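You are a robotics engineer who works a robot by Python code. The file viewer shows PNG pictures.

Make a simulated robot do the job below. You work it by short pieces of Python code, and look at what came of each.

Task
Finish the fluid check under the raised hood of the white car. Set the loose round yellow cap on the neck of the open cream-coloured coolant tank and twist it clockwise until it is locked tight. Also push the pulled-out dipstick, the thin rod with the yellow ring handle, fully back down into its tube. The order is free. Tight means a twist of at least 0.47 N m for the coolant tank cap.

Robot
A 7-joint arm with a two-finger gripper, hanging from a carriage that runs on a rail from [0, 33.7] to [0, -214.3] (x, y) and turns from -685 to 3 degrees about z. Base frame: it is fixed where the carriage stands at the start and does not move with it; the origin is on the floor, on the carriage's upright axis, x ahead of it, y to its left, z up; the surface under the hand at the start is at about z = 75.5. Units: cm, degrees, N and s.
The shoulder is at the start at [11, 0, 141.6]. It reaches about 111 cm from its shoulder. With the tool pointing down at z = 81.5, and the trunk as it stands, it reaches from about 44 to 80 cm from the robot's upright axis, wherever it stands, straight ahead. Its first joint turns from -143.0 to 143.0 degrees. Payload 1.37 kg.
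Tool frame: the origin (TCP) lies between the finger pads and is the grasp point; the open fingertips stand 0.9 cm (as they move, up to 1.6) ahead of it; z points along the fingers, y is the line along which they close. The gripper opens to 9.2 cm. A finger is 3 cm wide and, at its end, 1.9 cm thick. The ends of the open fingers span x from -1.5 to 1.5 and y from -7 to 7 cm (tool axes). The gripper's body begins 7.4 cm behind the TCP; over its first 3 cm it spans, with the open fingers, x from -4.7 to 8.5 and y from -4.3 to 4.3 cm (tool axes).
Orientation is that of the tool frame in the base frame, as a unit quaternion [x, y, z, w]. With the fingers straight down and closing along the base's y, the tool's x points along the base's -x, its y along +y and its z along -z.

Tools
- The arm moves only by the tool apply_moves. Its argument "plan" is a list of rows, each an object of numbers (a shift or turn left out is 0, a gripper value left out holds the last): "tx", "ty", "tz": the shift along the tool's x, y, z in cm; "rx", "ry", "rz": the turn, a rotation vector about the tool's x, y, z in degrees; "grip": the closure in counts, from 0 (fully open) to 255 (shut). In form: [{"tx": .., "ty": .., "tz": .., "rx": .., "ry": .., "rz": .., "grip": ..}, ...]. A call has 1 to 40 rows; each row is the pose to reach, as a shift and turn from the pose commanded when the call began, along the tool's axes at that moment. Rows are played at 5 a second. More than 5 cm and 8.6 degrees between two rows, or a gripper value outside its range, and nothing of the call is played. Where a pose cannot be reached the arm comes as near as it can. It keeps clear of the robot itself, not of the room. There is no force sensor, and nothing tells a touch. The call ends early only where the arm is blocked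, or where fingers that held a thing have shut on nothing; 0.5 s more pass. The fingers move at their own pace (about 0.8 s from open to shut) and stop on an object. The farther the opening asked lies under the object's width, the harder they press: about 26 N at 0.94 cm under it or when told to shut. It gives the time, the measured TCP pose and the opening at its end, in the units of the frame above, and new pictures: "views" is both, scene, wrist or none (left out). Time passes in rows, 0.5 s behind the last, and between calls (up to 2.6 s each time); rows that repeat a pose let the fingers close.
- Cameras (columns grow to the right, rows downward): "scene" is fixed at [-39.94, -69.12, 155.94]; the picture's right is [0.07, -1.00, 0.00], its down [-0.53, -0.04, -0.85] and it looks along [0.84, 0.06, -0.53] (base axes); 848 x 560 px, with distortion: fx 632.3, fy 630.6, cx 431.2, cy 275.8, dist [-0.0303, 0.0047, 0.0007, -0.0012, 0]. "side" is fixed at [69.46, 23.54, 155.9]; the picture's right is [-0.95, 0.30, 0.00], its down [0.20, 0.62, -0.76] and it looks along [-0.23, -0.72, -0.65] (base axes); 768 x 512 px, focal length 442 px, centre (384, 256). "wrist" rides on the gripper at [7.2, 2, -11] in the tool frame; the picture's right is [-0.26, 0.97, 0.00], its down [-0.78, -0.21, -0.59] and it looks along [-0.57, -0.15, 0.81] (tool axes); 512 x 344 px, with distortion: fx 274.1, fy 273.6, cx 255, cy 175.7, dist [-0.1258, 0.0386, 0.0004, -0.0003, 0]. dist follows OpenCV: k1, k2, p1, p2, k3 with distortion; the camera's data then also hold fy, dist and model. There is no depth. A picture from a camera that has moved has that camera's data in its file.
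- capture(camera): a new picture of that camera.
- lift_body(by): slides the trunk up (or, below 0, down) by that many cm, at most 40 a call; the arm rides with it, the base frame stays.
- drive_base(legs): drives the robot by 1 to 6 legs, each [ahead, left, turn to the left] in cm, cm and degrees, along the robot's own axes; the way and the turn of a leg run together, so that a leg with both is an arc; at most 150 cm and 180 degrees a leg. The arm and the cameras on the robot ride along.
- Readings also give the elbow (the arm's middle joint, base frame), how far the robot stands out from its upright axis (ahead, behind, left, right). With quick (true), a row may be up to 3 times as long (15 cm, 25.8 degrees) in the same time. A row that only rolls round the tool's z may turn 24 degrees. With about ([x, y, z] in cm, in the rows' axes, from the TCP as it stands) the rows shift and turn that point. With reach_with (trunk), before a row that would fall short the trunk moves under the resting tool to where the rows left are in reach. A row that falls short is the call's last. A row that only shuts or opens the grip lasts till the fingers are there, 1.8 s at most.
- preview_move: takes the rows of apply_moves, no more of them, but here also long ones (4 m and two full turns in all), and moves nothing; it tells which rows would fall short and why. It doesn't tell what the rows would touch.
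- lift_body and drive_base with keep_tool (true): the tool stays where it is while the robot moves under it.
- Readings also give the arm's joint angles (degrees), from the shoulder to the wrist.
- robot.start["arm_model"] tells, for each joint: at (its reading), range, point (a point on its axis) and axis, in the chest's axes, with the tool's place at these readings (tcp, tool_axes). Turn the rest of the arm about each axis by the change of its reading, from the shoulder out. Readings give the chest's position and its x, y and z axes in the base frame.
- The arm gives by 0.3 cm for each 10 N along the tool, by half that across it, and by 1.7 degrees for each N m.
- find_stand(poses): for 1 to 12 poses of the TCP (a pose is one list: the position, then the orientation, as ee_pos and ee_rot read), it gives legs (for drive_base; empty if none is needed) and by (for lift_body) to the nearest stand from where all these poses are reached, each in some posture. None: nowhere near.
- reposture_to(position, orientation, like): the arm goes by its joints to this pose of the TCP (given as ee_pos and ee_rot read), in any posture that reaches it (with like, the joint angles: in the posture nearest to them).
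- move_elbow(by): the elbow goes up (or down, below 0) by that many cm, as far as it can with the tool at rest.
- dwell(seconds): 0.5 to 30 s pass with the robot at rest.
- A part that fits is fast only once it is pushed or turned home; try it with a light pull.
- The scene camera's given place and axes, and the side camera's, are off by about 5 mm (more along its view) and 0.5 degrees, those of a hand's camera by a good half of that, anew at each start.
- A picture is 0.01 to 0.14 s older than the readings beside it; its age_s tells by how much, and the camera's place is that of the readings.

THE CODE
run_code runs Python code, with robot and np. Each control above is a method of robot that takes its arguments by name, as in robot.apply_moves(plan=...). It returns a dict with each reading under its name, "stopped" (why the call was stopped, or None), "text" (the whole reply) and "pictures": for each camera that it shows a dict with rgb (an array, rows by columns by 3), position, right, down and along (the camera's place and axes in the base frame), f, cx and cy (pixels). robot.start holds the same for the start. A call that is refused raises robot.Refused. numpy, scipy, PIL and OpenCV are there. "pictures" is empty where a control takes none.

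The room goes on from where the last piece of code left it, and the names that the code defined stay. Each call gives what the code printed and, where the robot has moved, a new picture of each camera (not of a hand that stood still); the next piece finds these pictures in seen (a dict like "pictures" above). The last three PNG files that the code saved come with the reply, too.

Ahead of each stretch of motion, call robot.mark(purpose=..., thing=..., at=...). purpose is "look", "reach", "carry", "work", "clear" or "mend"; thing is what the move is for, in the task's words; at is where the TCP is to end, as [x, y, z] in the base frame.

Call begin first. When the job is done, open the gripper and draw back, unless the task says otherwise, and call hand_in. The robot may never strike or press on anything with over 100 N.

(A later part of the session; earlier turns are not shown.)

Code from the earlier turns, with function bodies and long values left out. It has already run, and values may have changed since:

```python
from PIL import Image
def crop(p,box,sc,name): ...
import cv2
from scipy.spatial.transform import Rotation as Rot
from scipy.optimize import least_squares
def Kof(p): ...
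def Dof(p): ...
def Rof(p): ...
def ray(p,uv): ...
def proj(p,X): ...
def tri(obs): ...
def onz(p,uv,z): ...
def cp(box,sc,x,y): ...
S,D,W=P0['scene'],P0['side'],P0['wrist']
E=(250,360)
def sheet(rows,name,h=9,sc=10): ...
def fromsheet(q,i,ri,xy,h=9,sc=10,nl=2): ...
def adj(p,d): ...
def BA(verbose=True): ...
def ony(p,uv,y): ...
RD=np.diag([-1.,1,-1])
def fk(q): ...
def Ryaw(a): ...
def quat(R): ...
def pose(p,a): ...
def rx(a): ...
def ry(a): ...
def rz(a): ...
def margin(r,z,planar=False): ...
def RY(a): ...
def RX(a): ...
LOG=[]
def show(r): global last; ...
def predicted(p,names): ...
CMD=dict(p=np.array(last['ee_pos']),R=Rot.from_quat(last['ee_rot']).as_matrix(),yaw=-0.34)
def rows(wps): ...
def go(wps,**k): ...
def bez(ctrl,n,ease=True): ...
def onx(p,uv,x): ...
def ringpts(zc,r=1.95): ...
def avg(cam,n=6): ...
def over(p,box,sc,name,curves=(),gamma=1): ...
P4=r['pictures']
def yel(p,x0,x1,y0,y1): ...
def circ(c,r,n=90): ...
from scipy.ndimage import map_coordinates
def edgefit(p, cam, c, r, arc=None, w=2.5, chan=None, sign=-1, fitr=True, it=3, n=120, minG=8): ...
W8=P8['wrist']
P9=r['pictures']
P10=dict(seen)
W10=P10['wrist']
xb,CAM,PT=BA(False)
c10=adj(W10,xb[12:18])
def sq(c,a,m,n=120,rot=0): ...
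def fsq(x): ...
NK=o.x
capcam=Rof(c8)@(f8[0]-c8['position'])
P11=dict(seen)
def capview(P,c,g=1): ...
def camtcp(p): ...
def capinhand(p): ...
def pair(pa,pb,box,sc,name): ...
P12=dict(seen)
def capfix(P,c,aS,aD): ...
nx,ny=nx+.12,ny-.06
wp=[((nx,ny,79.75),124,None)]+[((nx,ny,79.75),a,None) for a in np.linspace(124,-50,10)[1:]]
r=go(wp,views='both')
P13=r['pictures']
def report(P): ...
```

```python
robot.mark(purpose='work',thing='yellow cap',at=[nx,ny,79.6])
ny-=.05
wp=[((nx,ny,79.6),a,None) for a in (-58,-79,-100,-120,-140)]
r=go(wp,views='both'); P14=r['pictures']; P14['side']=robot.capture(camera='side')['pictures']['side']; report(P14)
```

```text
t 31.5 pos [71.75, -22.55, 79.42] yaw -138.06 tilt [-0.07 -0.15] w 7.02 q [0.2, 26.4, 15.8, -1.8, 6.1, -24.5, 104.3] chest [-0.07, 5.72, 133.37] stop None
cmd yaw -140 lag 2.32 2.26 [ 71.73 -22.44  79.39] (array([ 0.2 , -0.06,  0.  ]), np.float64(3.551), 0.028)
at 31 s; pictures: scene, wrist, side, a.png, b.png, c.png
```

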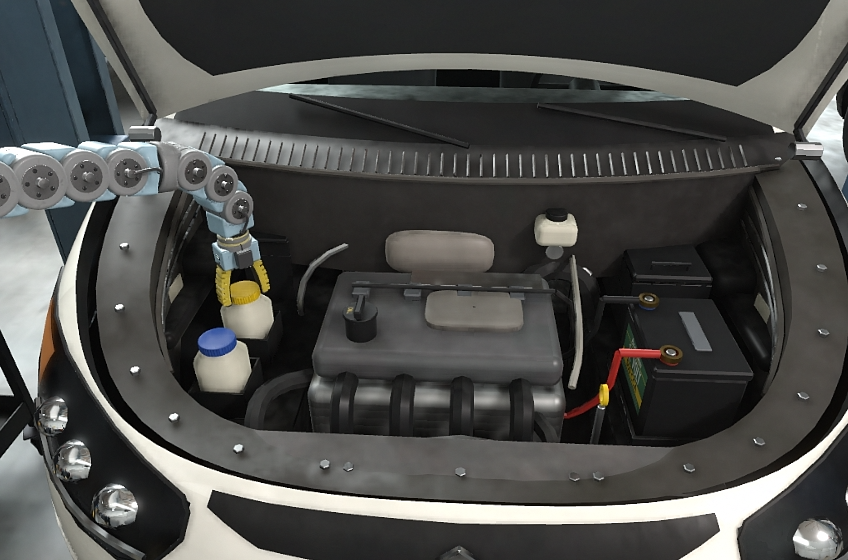

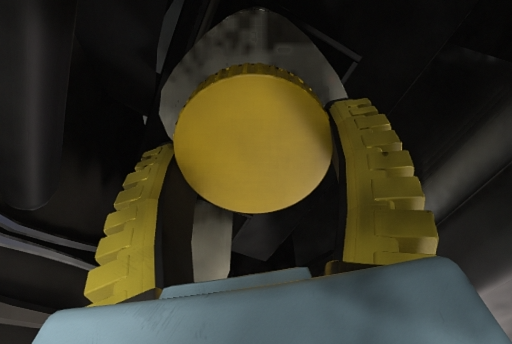

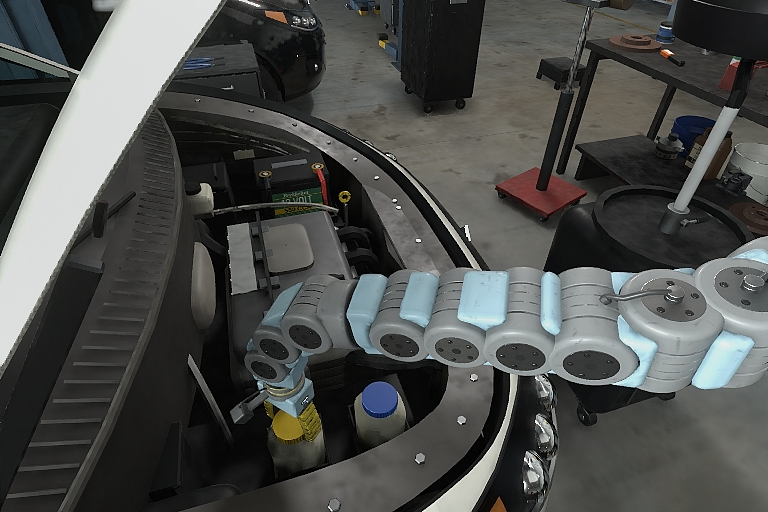

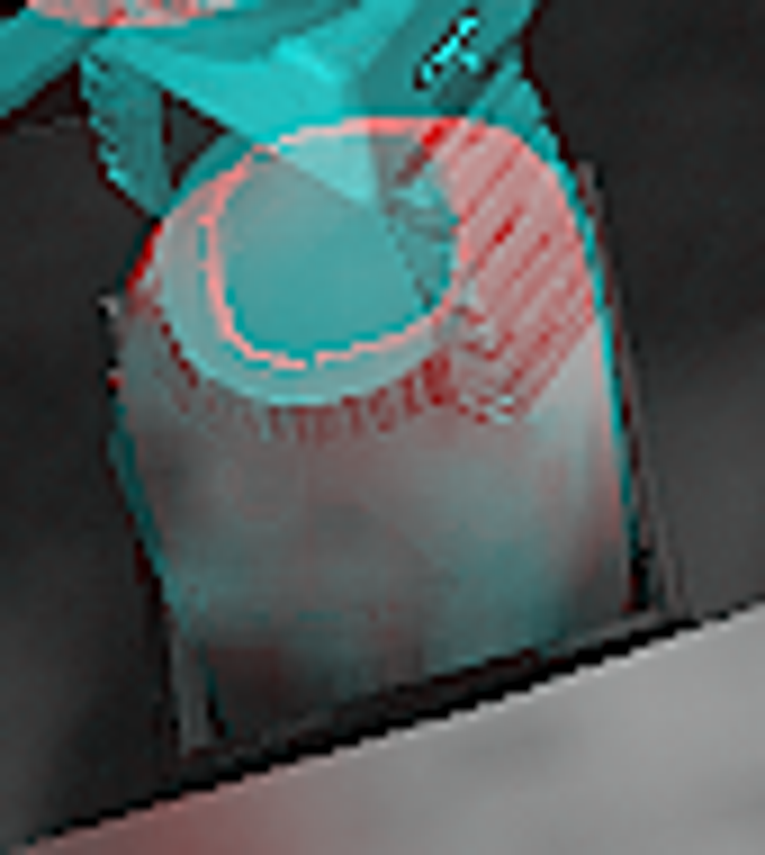

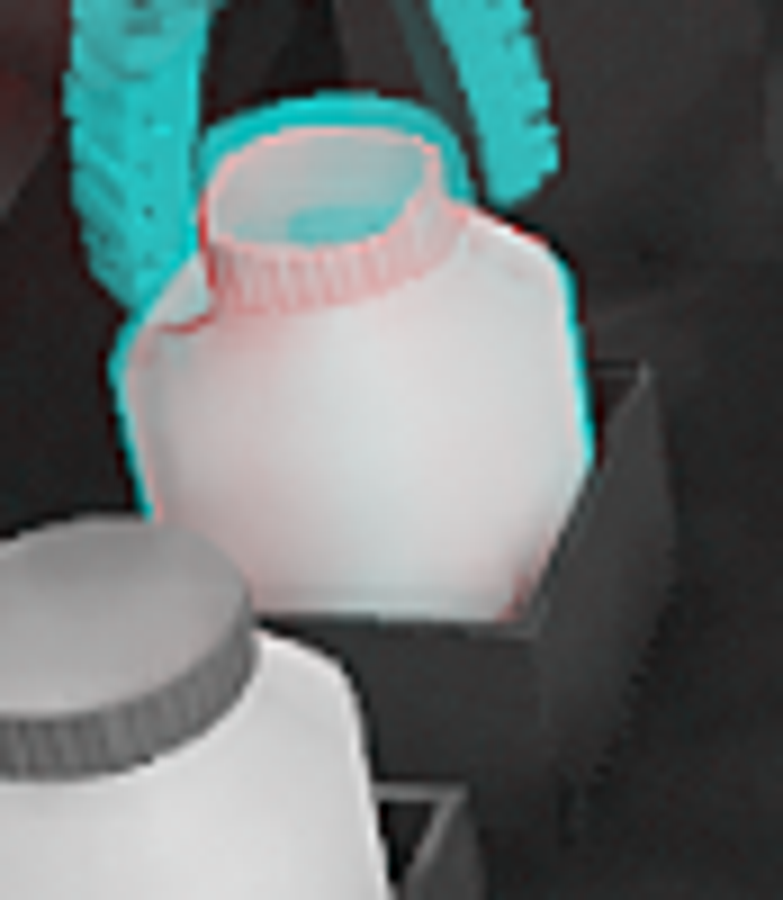

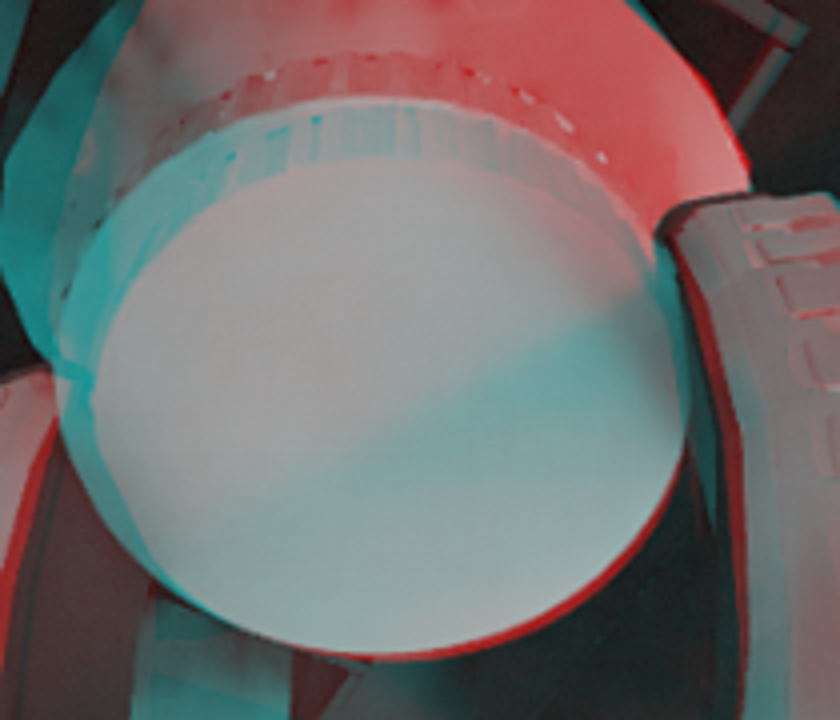

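```python
P14=dict(seen); W14=P14['wrist']
print(capfix(P14,(72.1,-22.0,80),lambda a:a<60 or a>150,lambda a:a<120 or a>340))
c14=adj(W14,xb[12:18])
edge=[(253,74),(220,80),(195,96),(179,118),(174,143),(180,172),(200,196),(228,209),(255,212.5),(285,207),(312,191),(328,168),(332,143),(326,116),(308,93),(283,78.5)]
for z in (79.6,79.8,80,80.2):
    X=np.array([onz(c14,q,z) for q in edge]); o=least_squares(lambda x:np.hypot(X[:,0]-x[0],X[:,1]-x[1])-x[2],[72,-22,3.5])
    f=edgefit(W14,c14,(*o.x[:2],z),o.x[2],w=2,minG=3); print(z,f[:3])
over(W14,(120,0,400,230),5,'a.png',gamma=.6)
def side_by(ps,box,sc,name,g=.7):
    ims=[Image.fromarray((255*(p['rgb']/255.)**g).astype(np.uint8)).crop(box) for p in ps]; w,h=ims[0].width*sc,ims[0].height*sc
    out=Image.new('RGB',(w*len(ims),h))
    for i,im in enumerate(ims): out.paste(im.resize((w,h),Image.BICUBIC),(i*w,0))
    out.save(name)
side_by([P['scene'] for P in (P10,P13,P14)],(210,265,285,350),8,'b.png',1)
side_by([P['side'] for P in (P10,P13,P14)],(258,395,333,485),8,'c.png')
```

```text
(array([ 72.19, -21.75,  79.9 ]), [0.02, 0.02])
79.6 (array([ 72.34051632, -22.08925735,  79.6       ]), np.float64(3.6047343246529335), 0.015410346444052925)
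79.8 (array([ 72.45117785, -22.03559551,  79.8       ]), np.float64(3.5363059474287533), 0.015083296579045946)
80 (array([ 72.56189389, -21.98196036,  80.        ]), np.float64(3.467885882750462), 0.014841408697504166)
80.2 (array([ 72.6725306 , -21.92833206,  80.2       ]), np.float64(3.399442743508209), 0.014526206629301264)
at 31 s; pictures: a.png, b.png, c.png
```

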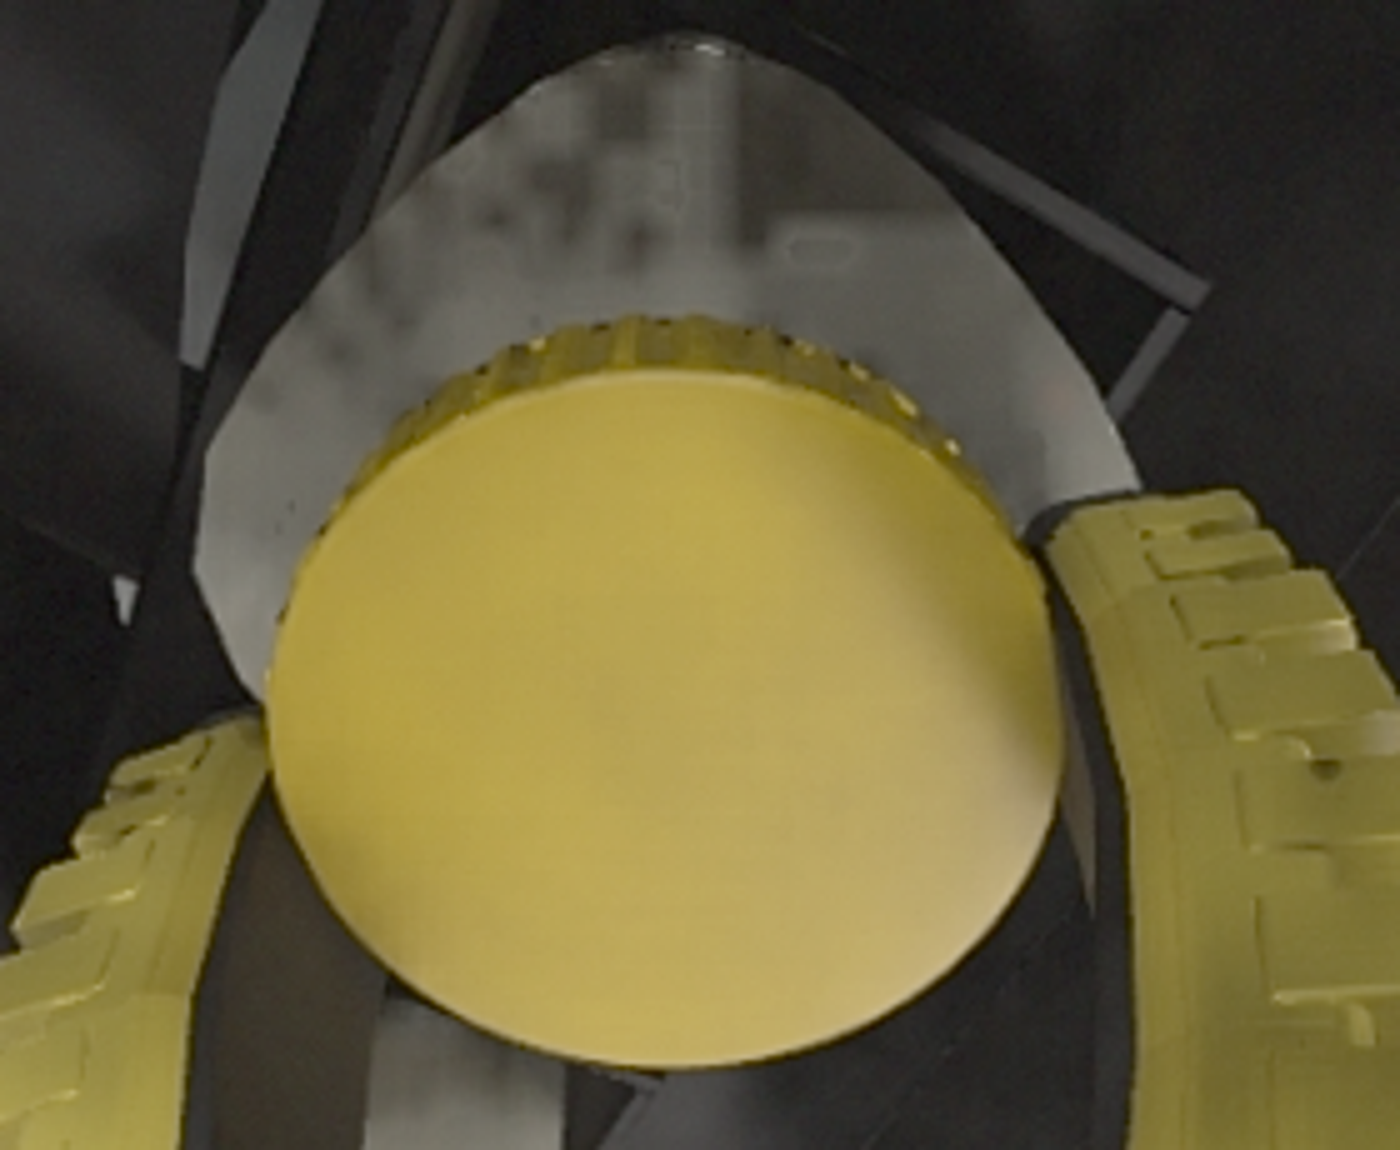

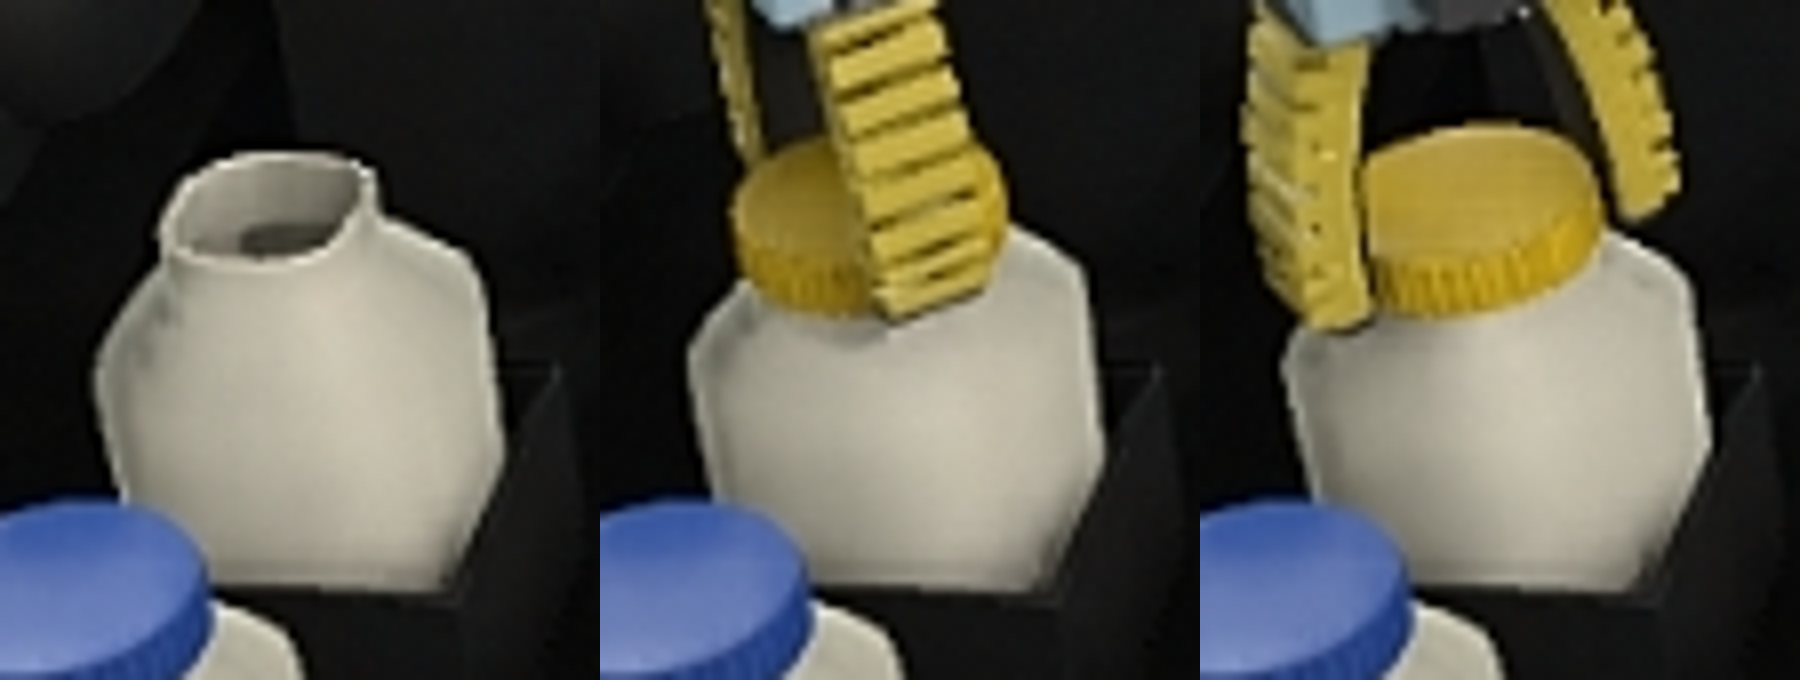

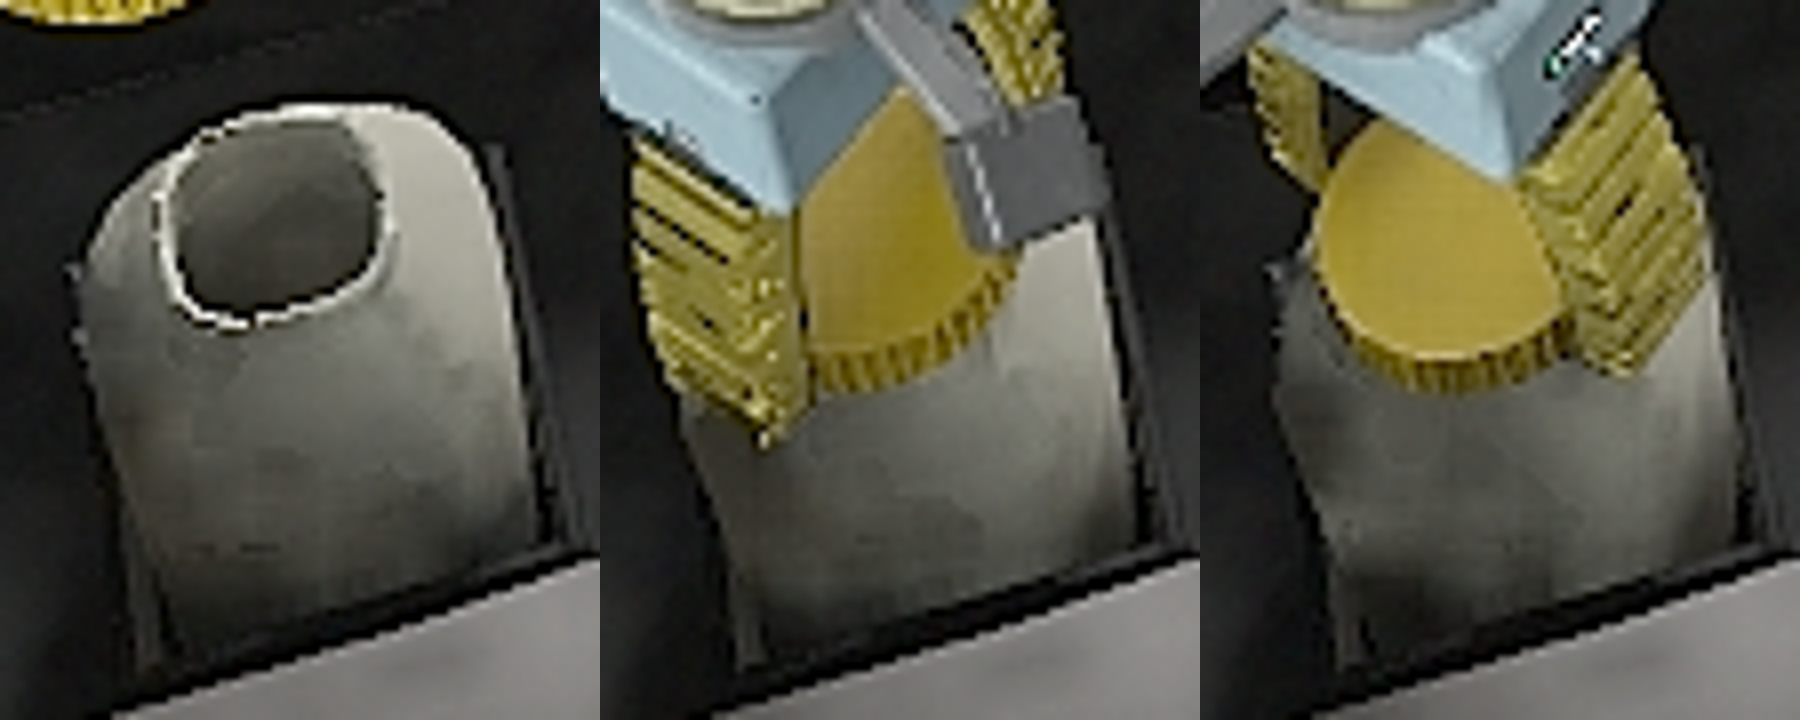

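```python
print('P13 cap',capfix(P13,(72.15,-21.8,79.9),lambda a:0<a<170 or 280<a<320,lambda a:80<a<160))
from scipy.spatial import ConvexHull
def tank(c,rot,pr,m):
    return np.vstack([sq((c[0],c[1],c[2]-d),a,m,96,np.radians(rot)) for d,a in pr])
def sil(cam,X,uv):
    h=ConvexHull(proj(cam,X)); return (uv@h.equations[:,:2].T+h.equations[:,2]).max(1)
def contour(p,seed,box,thr):
    g=p['rgb'][box[1]:box[3],box[0]:box[2],2].astype(np.float32); g=cv2.resize(g,None,fx=4,fy=4,interpolation=cv2.INTER_CUBIC)
    cs,_=cv2.findContours((g>thr).astype(np.uint8),cv2.RETR_EXTERNAL,cv2.CHAIN_APPROX_NONE)
    c=[c for c in cs if cv2.pointPolygonTest(c,((seed[0]-box[0])*4.,(seed[1]-box[1])*4.),False)>0][0][:,0]
    return (c+.5)/4-.5+box[:2]
def scS(P):
    c=contour(P['scene'],(250,320),(210,275,285,345),90); return c[((c[:,0]<232)&(c[:,1]>301)&(c[:,1]<325))|((c[:,0]>259)&(c[:,1]<320))][::2]
uS0=scS(P10)
uD0=np.array([cp(E,6,*q) for q in [(160,338),(135,365),(116,400),(112,440),(122,500),(135,560),(350,290),(385,308),(408,345),(422,400),(432,470),(441,540)]])
uW0=np.array([cp((195,0),8,*q) for q in [(235,3),(190,52),(148,98),(112,190),(112,240),(120,300),(165,390),(215,465),(758,5),(805,90),(845,175),(870,270),(866,370),(820,465),(735,530),(640,590)]])
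N0=PT['neck']; Nw=np.array([NK[0],NK[1],79.43])
def prof(x): return [(x[0],2.62),(x[1],x[2]),(x[3],x[4]),(14,x[4])]
def rs0(x): return np.r_[sil(CAM['S'],tank(N0,0,prof(x),x[5]),uS0)*.5,sil(CAM['D'],tank(N0,0,prof(x),x[5]),uD0),sil(c10,tank(Nw,-.6,prof(x),x[5]),uW0)*.6]
o=least_squares(rs0,[1.3,3.6,4.4,5,4.7,3.],loss='soft_l1'); TP=o.x; print(TP.round(2),np.abs(o.fun).mean())
uW14=np.array([cp((120,0),5,*q) for q in [(258,695),(225,635),(196,570),(200,500),(208,450),(270,345),(360,238),(450,155),(550,78),(620,42),(690,32),(760,50),(830,92),(900,155),(970,225),(1040,310),(1100,400),(1135,480)]])
C14=np.array([72.5,-22.01,79.43])
o=least_squares(lambda x:np.r_[sil(c14,tank(C14+x[1:4],x[0],prof(TP),TP[5]),uW14),x[1:3]*5],[-15,0,0,0],loss='soft_l1'); print('wrist: turn,shift',o.x.round(2),np.abs(o.fun).mean())
u=scS(P14); u=u[((u[:,0]<232)&(u[:,1]>309))|(u[:,0]>263)]
o2=least_squares(lambda x:sil(CAM['S'],tank((72.19,-21.8+x[2],79.43+x[1]),x[0],prof(TP),TP[5]),u),[-15,0,0],loss='soft_l1'); print('scene: turn,lift',o2.x.round(2),np.abs(o2.fun).mean())
k=2**(.5-1/TP[5])
for nm,f in (('flat',1),('corner',k)): print(nm,'shoulder z at r=3.4',79.43-np.interp(3.4/f,[2.62,TP[2]],[TP[0],TP[1]]))
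over(W14,(120,0,400,230),4,'a.png',[(proj(c14,tank(C14+o.x[1:4],o.x[0],prof(TP),TP[5])),'red')],gamma=.6)
```

```text
P13 cap (array([ 72.35, -21.84,  79.89]), [0.03, 0.03])
[1.29 4.02 3.52 3.94 4.88 3.  ] 0.1117365086170765
wrist: turn,shift [-20.74  -0.1   -0.09   0.05] 1.2271868053342432
scene: turn,lift [-1.939e+01  1.200e-01 -1.000e-02] 0.12985897195538793
flat shoulder z at r=3.4 75.7831633222538
corner shoulder z at r=3.4 76.90129766303983
at 31 s; pictures: a.png
```

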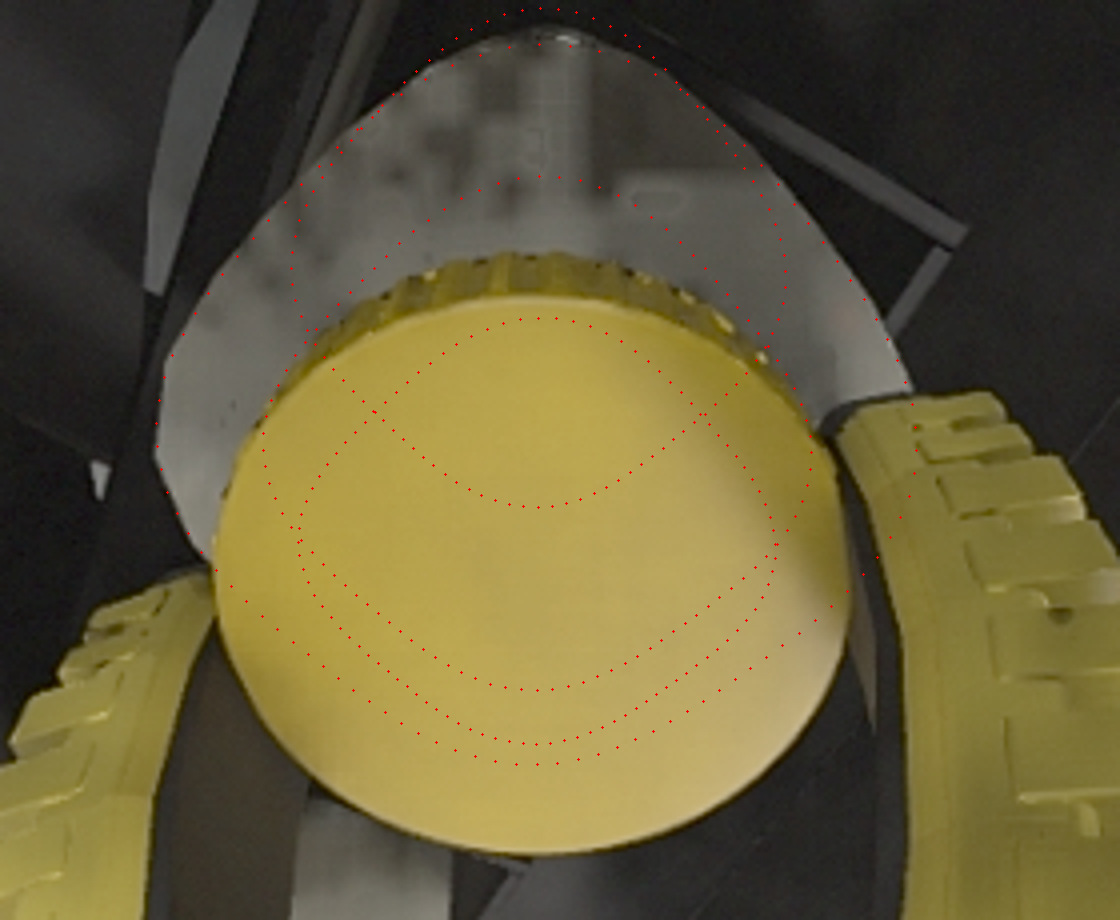

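```python
rr=robot.capture(camera='wrist'); print(rr['text'])
def flats(p,c0,r0):
    c=adj(p,xb[12:18]); f=edgefit(p,c,c0,r0,w=4,minG=3,it=2); X=np.array([onz(c,e,c0[2]) for e in f[3]])-f[0]
    yaw=np.degrees(np.arctan2(p['right'][1],p['right'][0]))-74.85+180
    a=(np.degrees(np.arctan2(X[:,1],X[:,0]))-yaw)%360; d=np.hypot(X[:,0],X[:,1])-f[1]; i=np.argsort(a)
    return [(int(a[j]),round(float(d[j]),2)) for j in i if 60<a[j]<125 or 235<a[j]<300]
c=adj(P13['wrist'],xb[12:18]); print(flats(P13['wrist'],c['position']+Rof(c).T@capcam,3.5))
print(flats(W14,np.array([72.5,-22.01,79.89]),3.505))
side_by([P13['wrist'],W14],(140,50,380,240),4,'a.png',.5)
for l in LOG[-4:]:
    q=l['joint angles'];p,R,_=fk(q); R=R@RD.T; print(p.round(2),round(np.degrees(np.arctan2(R[1,0],R[0,0])),2))
```

```text
taken
[(61, 0.08), (64, 0.09), (67, 0.05), (70, 0.02), (73, 0.02), (76, 0.01), (79, -0.01), (82, -0.04), (85, -0.05), (88, -0.07), (91, -0.07), (94, -0.06), (97, -0.04), (100, -0.02), (103, 0.01), (106, 0.02), (109, 0.02), (112, 0.02), (115, 0.01), (118, 0.02), (121, 0.01), (124, 0.01), (235, 0.02), (238, 0.02), (241, 0.01), (244, 0.01), (247, 0.01), (250, 0.02), (253, 0.01), (256, -0.02), (259, -0.05), (262, -0.08), (265, -0.1), (268, -0.1), (271, -0.11), (274, -0.09), (277, -0.08), (280, -0.04), (283, -0.02), (286, -0.01), (289, -0.01), (292, -0.04), (295, 0.02), (298, 0.0)]
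[(63, 0.02), (66, -0.01), (69, -0.02), (72, -0.03), (75, -0.01), (78, -0.02), (81, -0.03), (84, -0.03), (86, -0.05), (89, -0.05), (92, -0.05), (95, -0.03), (99, -0.02), (102, -0.02), (105, -0.02), (108, -0.02), (111, -0.02), (114, -0.01), (117, -0.0), (120, -0.0), (123, 0.01), (237, -0.02), (240, -0.02), (243, -0.02), (246, -0.01), (249, -0.03), (252, -0.05), (255, -0.04), (258, -0.04), (261, -0.05), (264, -0.07), (267, -0.08), (270, -0.08), (273, -0.07), (276, -0.07), (279, -0.04), (282, -0.01), (285, 0.05), (288, 0.06), (291, -0.0), (294, -0.0), (297, 0.01)]
[ 72.46 -27.31 -51.35] 130.5
[ 72.19 -27.22 -53.58] 130.17
[ 72.4  -26.9  -53.65] -48.88
[ 72.32 -27.33 -53.94] -137.37
at 31 s; pictures: a.png
```

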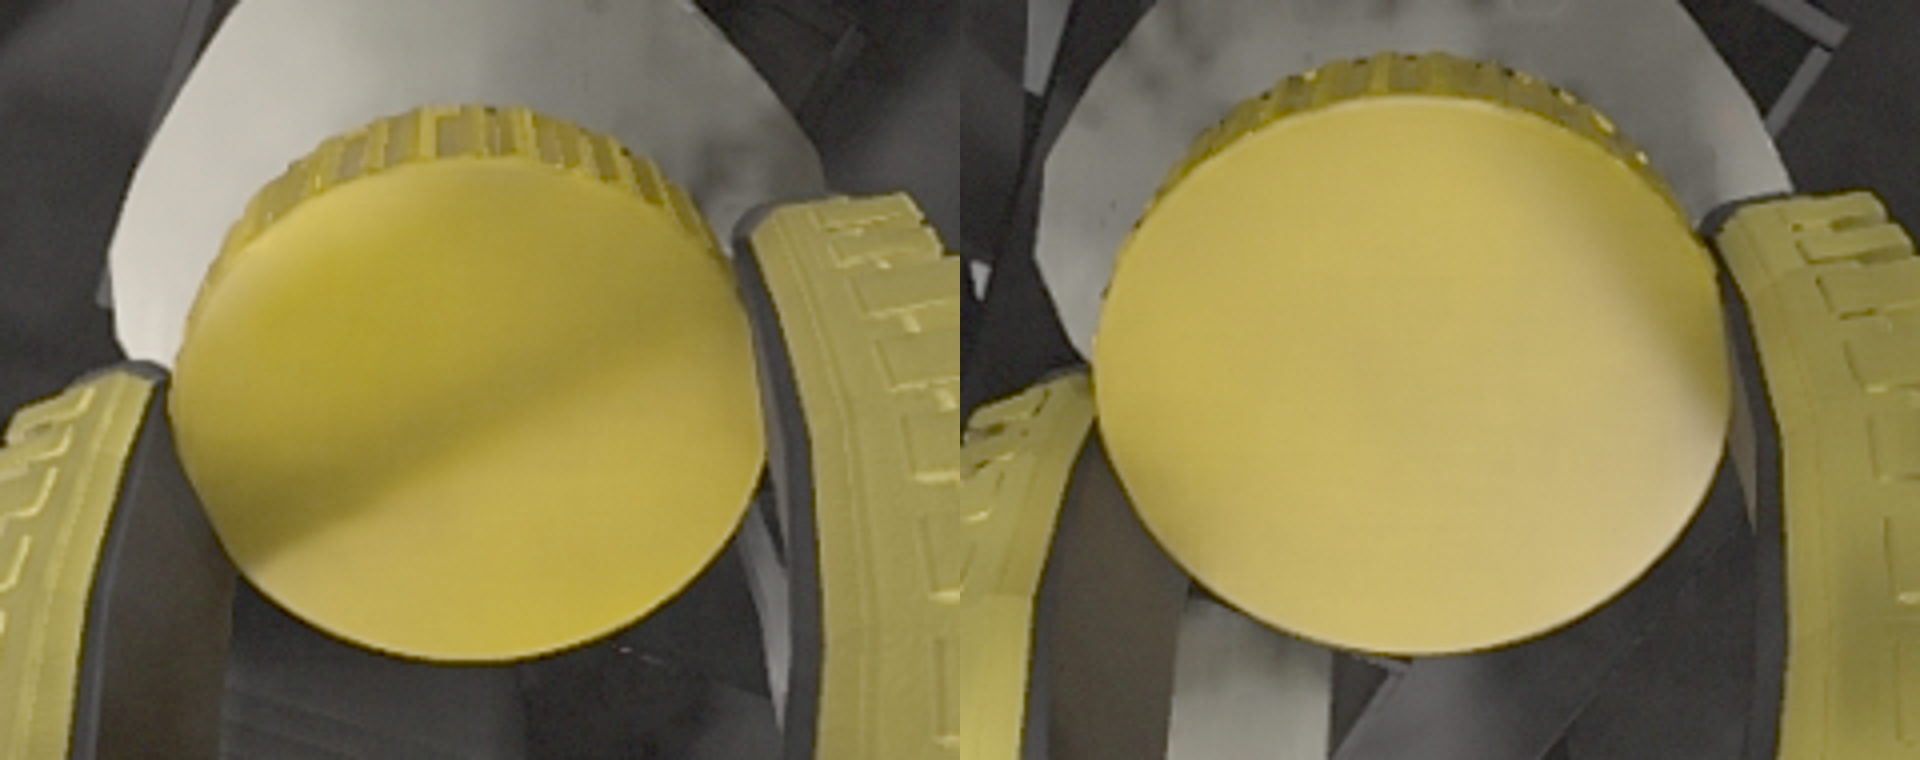

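```python
for nm,P,cx,cy in (('12',P12,71.81,-21.76),('13',P13,72.35,-21.84),('14',P14,72.19,-21.75)):
    u=scS(P); u=u[((u[:,0]<232)&(u[:,1]>(309 if nm=='14' else 303)))|(u[:,0]>263)]
    o2=least_squares(lambda x:sil(CAM['S'],tank((cx,cy+x[2],79.43+x[1]),x[0],prof(TP),TP[5]),u),[-8,0,0],loss='soft_l1'); print(nm,'turn,lift,dy',o2.x.round(2),np.abs(o2.fun).mean().round(2))
from scipy.ndimage import gaussian_filter
Wa=avg('wrist',12)
def top(p,c0):
    c=adj(p,xb[12:18]); 
    if c0 is None: c0=c['position']+Rof(c).T@capcam
    yaw=np.degrees(np.arctan2(p['right'][1],p['right'][0]))-74.85
    g=np.linspace(-4.6,4.6,460); xx,yy=np.meshgrid(g,g,indexing='ij'); X=c0+np.c_[xx.ravel(),yy.ravel(),0*xx.ravel()]@rz(yaw).T
    uv=proj(c,X); im=map_coordinates(np.log(p['rgb'][...,:2].astype(float).mean(2)+1),[uv[:,1],uv[:,0]],order=3).reshape(460,460)
    m=(np.hypot(xx,yy)<3.25).astype(float); hp=gaussian_filter(im*m,4)/(gaussian_filter(m,4)+1e-6)-gaussian_filter(im*m,16)/(gaussian_filter(m,16)+1e-6)
    return np.clip(np.where(m>0,128+hp*9000,np.exp(im)*1.5),0,255).astype(np.uint8)
Image.fromarray(np.vstack([np.hstack([top(W8,None),top(W10,None),top(P9['wrist'],None)]),np.hstack([top(P12['wrist'],None),top(P13['wrist'],None),top(Wa,np.array([72.5,-22.01,79.89]))])])).save('a.png')
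```

```text
12 turn,lift,dy [-0.65 -0.16 -0.12] 0.72
13 turn,lift,dy [-7.18 -0.02  0.13] 0.37
14 turn,lift,dy [-19.39   0.12  -0.06] 0.13
at 31 s; pictures: a.png
```

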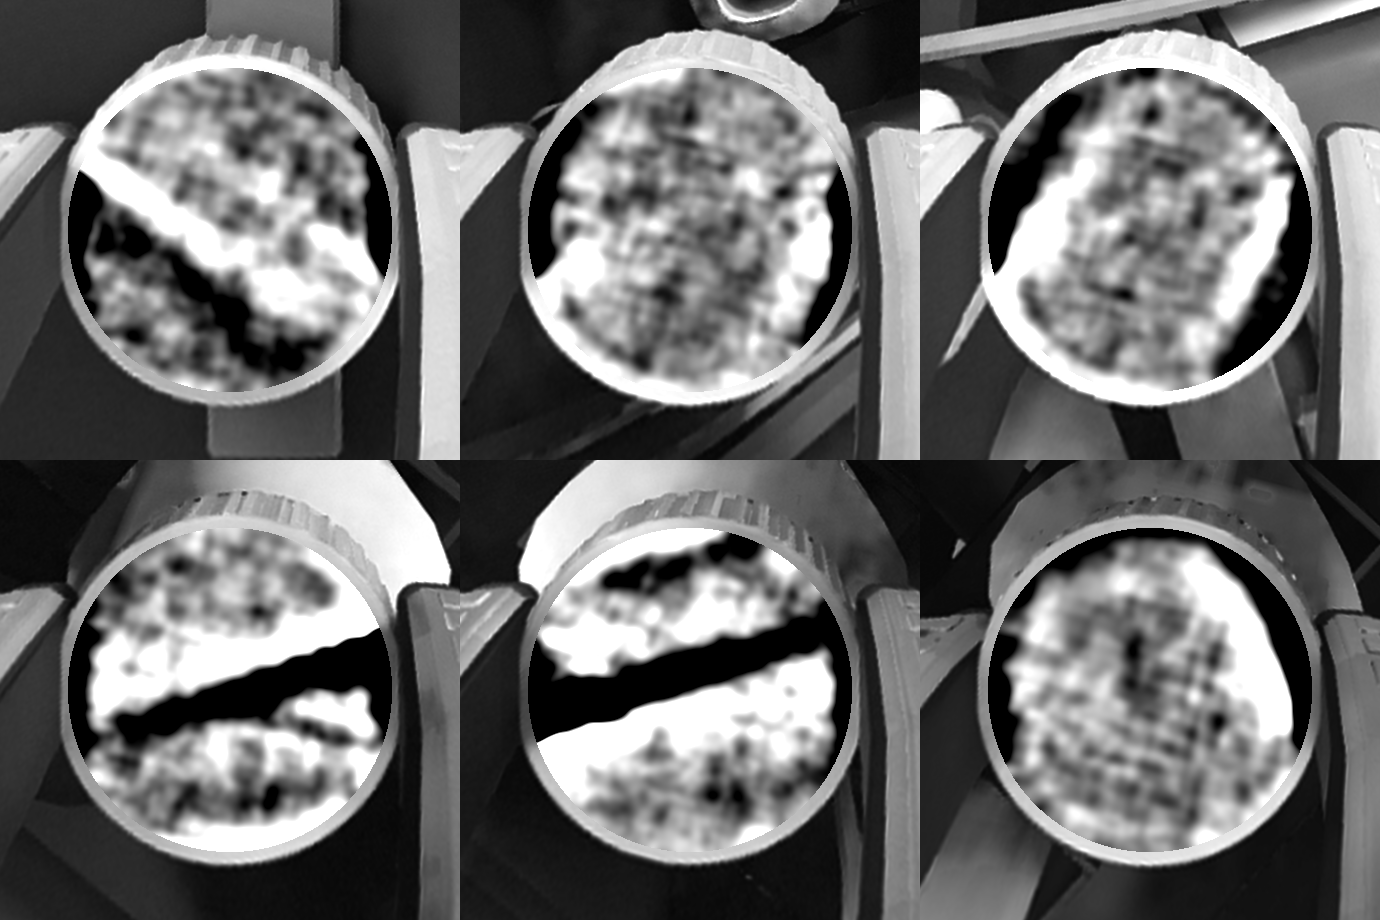

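```python
Sa=avg('scene',8); Da=avg('side',8)
robot.mark(purpose='work',thing='yellow cap',at=[nx,ny,79.75])
r=go([((nx,ny,79.75),-144,None)],views='both'); P15=dict(scene=avg('scene',8),side=avg('side',8),wrist=avg('wrist',8)); report(P15)
def ribs(p,cam,c0,a0,a1):
    a=np.radians(np.arange(a0,a1,.1)); zs=np.linspace(0.3,-2,50); aa,zz=np.meshgrid(a,zs)
    X=np.array(c0)+np.c_[3.56*np.cos(aa.ravel()),3.56*np.sin(aa.ravel()),zz.ravel()]; uv=proj(cam,X)
    return map_coordinates(p['rgb'][...,:2].astype(float).mean(2),[uv[:,1],uv[:,0]],order=3).reshape(aa.shape)
def shift(a,b):
    f=lambda x:(lambda v:v-gaussian_filter(v,50))(x[14:38].mean(0)); a,b=f(a),f(b)
    sc=[np.corrcoef(a[60:-60],np.roll(b,-k)[60:-60])[0,1] for k in range(-55,56)]; return (np.argmax(sc)-55)/10,round(max(sc),2)
aS=lambda a:a<60 or a>150; aD=lambda a:a<120 or a>340
k14=capfix(dict(scene=Sa,side=Da),(72.19,-21.75,79.9),aS,aD)[0];k15=capfix(P15,(72.19,-21.75,79.9),aS,aD)[0]; print(k14,k15)
c15=adj(P15['wrist'],xb[12:18]); w14=edgefit(Wa,c14,(72.5,-22.01,79.89),3.505,w=2,minG=3); w15=edgefit(P15['wrist'],c15,(72.5,-22.01,79.89),3.505,w=5,minG=3); w15=edgefit(P15['wrist'],c15,w15[0],w15[1],w=2,minG=3); print(w14[:2],w15[:2])
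st=[ribs(Sa,CAM['S'],k14,190,270),ribs(P15['scene'],CAM['S'],k15,190,270),ribs(Da,CAM['D'],k14,50,130),ribs(P15['side'],CAM['D'],k15,50,130),ribs(Wa,c14,w14[0],-15,65),ribs(P15['wrist'],c15,w15[0],-15,65)]
print('cap turn by ribs',[shift(st[i],st[i+1]) for i in (0,2,4)])
u=scS(P15); u=u[((u[:,0]<232)&(u[:,1]>309))|(u[:,0]>263)]
print('tank',least_squares(lambda x:sil(CAM['S'],tank((k15[0],k15[1]+x[2],79.43+x[1]),x[0],prof(TP),TP[5]),u),[-15,0,0],loss='soft_l1').x.round(2))
Image.fromarray(np.clip(np.vstack(st)*1.4,0,255).astype(np.uint8)).resize((1200,600)).save('c.png')
pair(Sa,P15['scene'],(208,270,295,345),11,'b.png'); pair(Da,P15['side'],(255,395,340,490),9,'a.png')
```

```text
t 32.0 pos [72.08, -22.4, 79.41] yaw -142.55 tilt [ 0.07 -0.22] w 6.89 q [0.6, 26.2, 15.4, -1.5, 6.1, -24.8, 109.4] chest [-0.09, 5.63, 133.4] stop None
cmd yaw -144 lag 1.83 1.67 [ 71.82 -22.32  79.53] (array([ 0.05, -0.11,  0.  ]), np.float64(3.635), 0.008)
[ 72.2  -21.75  79.89] [ 72.19 -21.75  79.9 ]
(array([ 72.5014231 , -22.01236304,  79.89      ]), np.float64(3.5057759475642634)) (array([ 72.30554067, -22.1107305 ,  79.89      ]), np.float64(3.54160808986131))
cap turn by ribs [(np.float64(0.2), np.float64(0.97)), (np.float64(-0.1), np.float64(0.79)), (np.float64(0.5), np.float64(0.32))]
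tank [-18.93   0.09  -0.07]
at 32 s; pictures: scene, wrist, side, c.png, b.png, a.png
```

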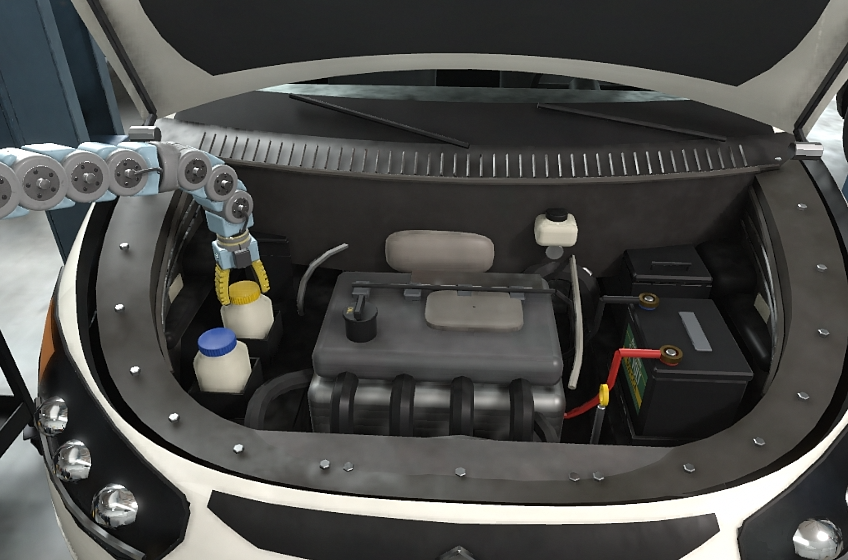

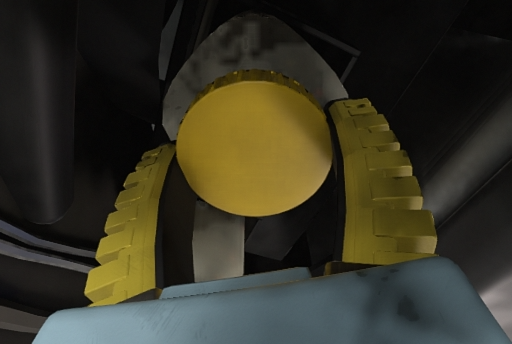

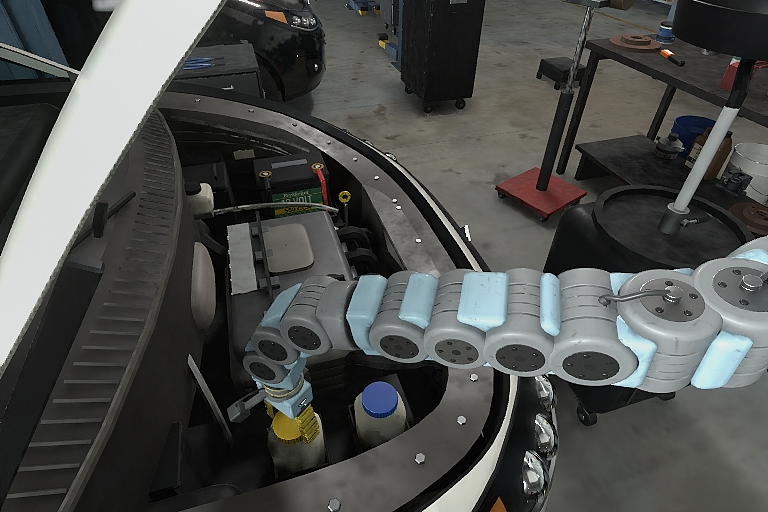

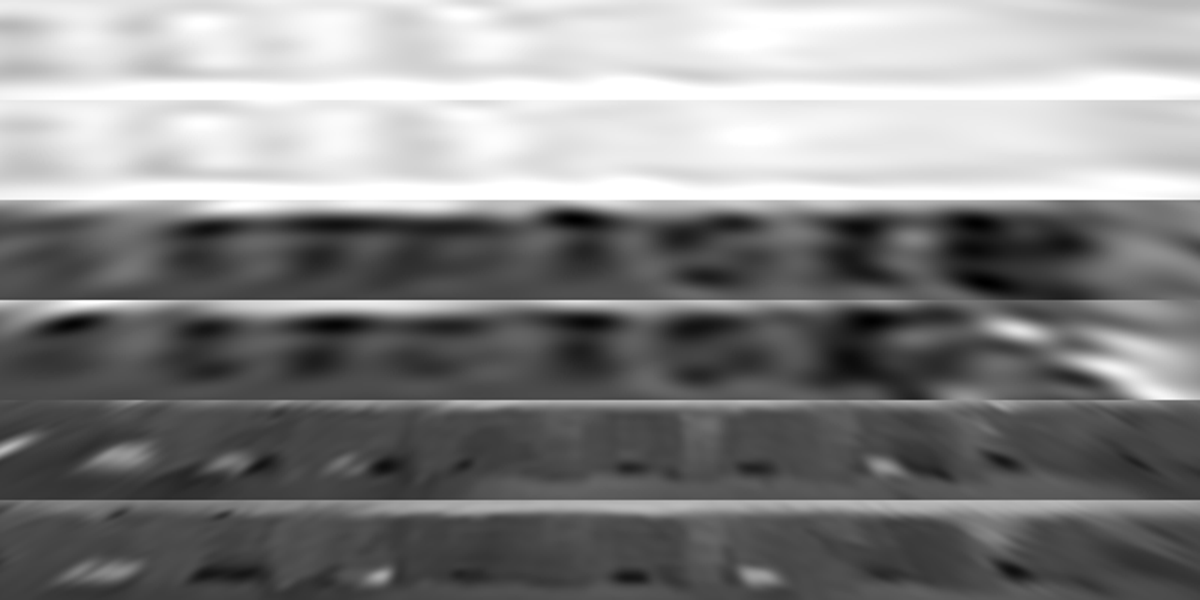

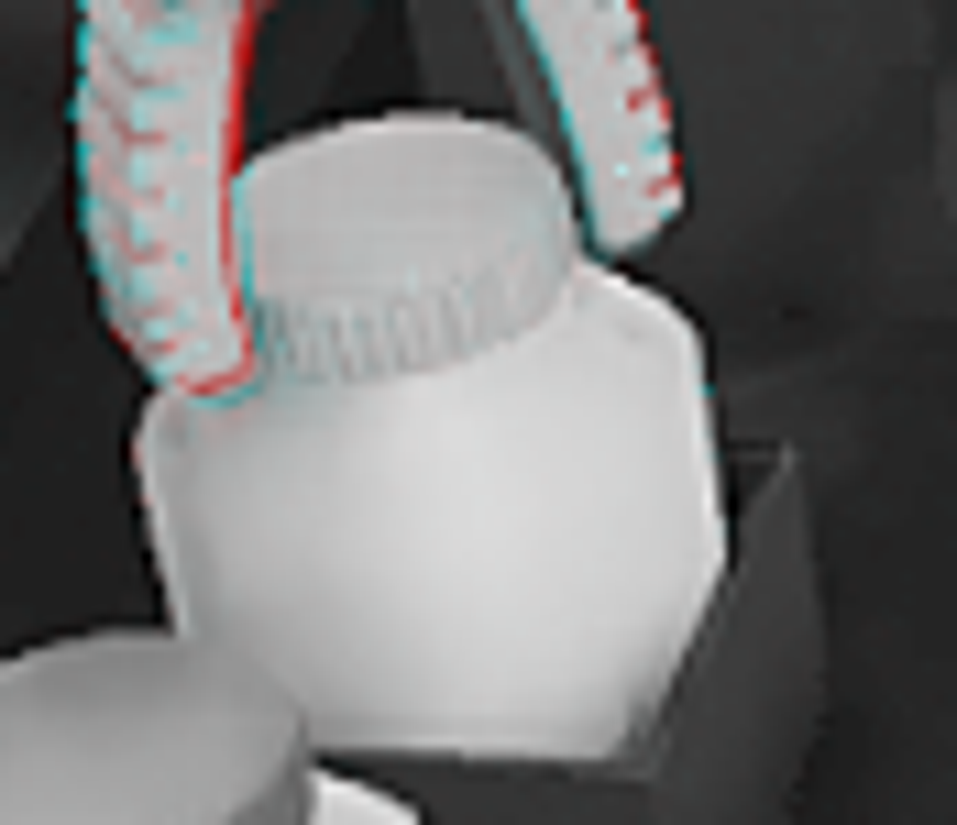

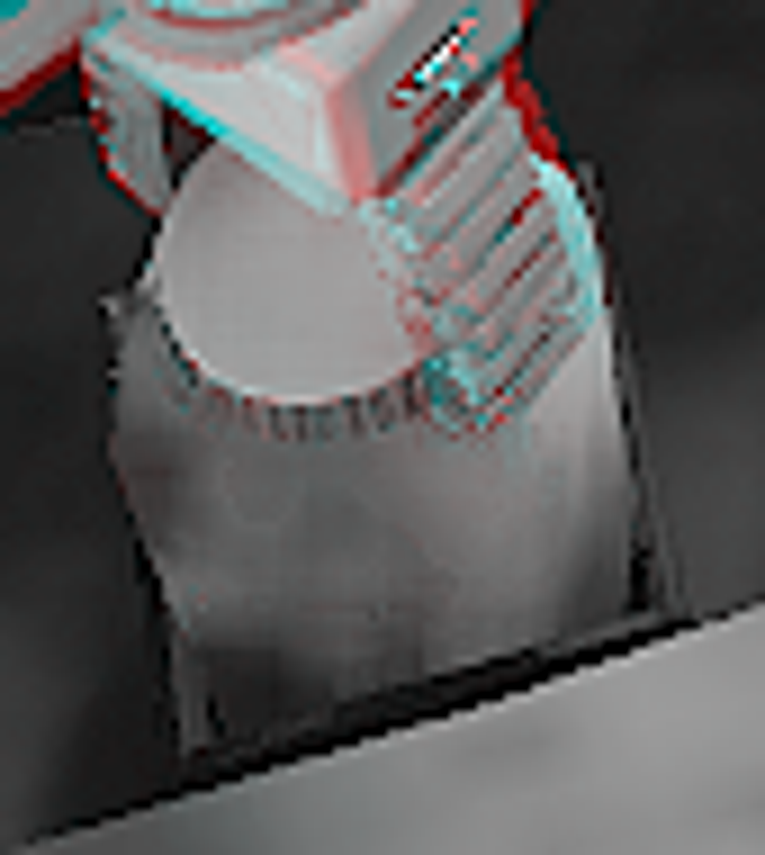

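```python
pp,e=bez([CMD['p'],(nx,ny,90),(nx,ny,95),(70,-21.2,101)],7)
wp=[((nx,ny,79.75),-144,0)]+[(p,-144,0) for p in pp]
pv=robot.preview_move(plan=rows(wp))['text']; print(pv); assert 'every row' in pv
robot.mark(purpose='clear',thing='yellow cap',at=[70.0,-21.2,101.0])
r=go(wp,views='both')
P16=dict(scene=avg('scene',6),side=avg('side',6),wrist=avg('wrist',4))
k16=capfix(P16,(72.15,-21.8,79.85),None,None)[0]; print('cap',k16)
u=scS(P16); u=u[((u[:,0]<232)&(u[:,1]>304))|(u[:,0]>263)]
print('tank',least_squares(lambda x:sil(CAM['S'],tank((k16[0],k16[1]+x[2],79.43+x[1]),x[0],prof(TP),TP[5]),u),[-15,0,0],loss='soft_l1').x.round(2))
print('cap turn',shift(ribs(P15['scene'],CAM['S'],k15,190,270),ribs(P16['scene'],CAM['S'],k16,190,270)),shift(ribs(P15['side'],CAM['D'],k15,40,120),ribs(P16['side'],CAM['D'],k16,40,120)))
print(yel(P4['scene'],603,607,400,410),yel(P16['scene'],603,607,400,410))
side_by([P15['scene'],P16['scene']],(185,265,290,400),6,'a.png',1)
side_by([S,P16['scene']],(570,300,680,450),5,'b.png',.8)
```

```text
every row is in reach
t 35.3 pos [69.83, -21.72, 100.81] yaw -144.36 tilt [-0.14  0.07] w 9.16 q [-25.7, 32.9, 33.2, 0.9, -8.2, -32.4, 102.1] chest [0.09, 5.72, 133.29] stop None
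cap [ 72.18 -21.77  79.95]
tank [-17.7    0.07  -0.06]
cap turn (np.float64(0.0), np.float64(0.99)) (np.float64(-0.1), np.float64(0.75))
[192. 188. 182. 169. 150. 106.  66.  69. 116.  43.] [199. 193. 184. 170. 150. 107.  66.  70. 120.  45.]
at 35 s; pictures: scene, wrist, side, a.png, b.png
```

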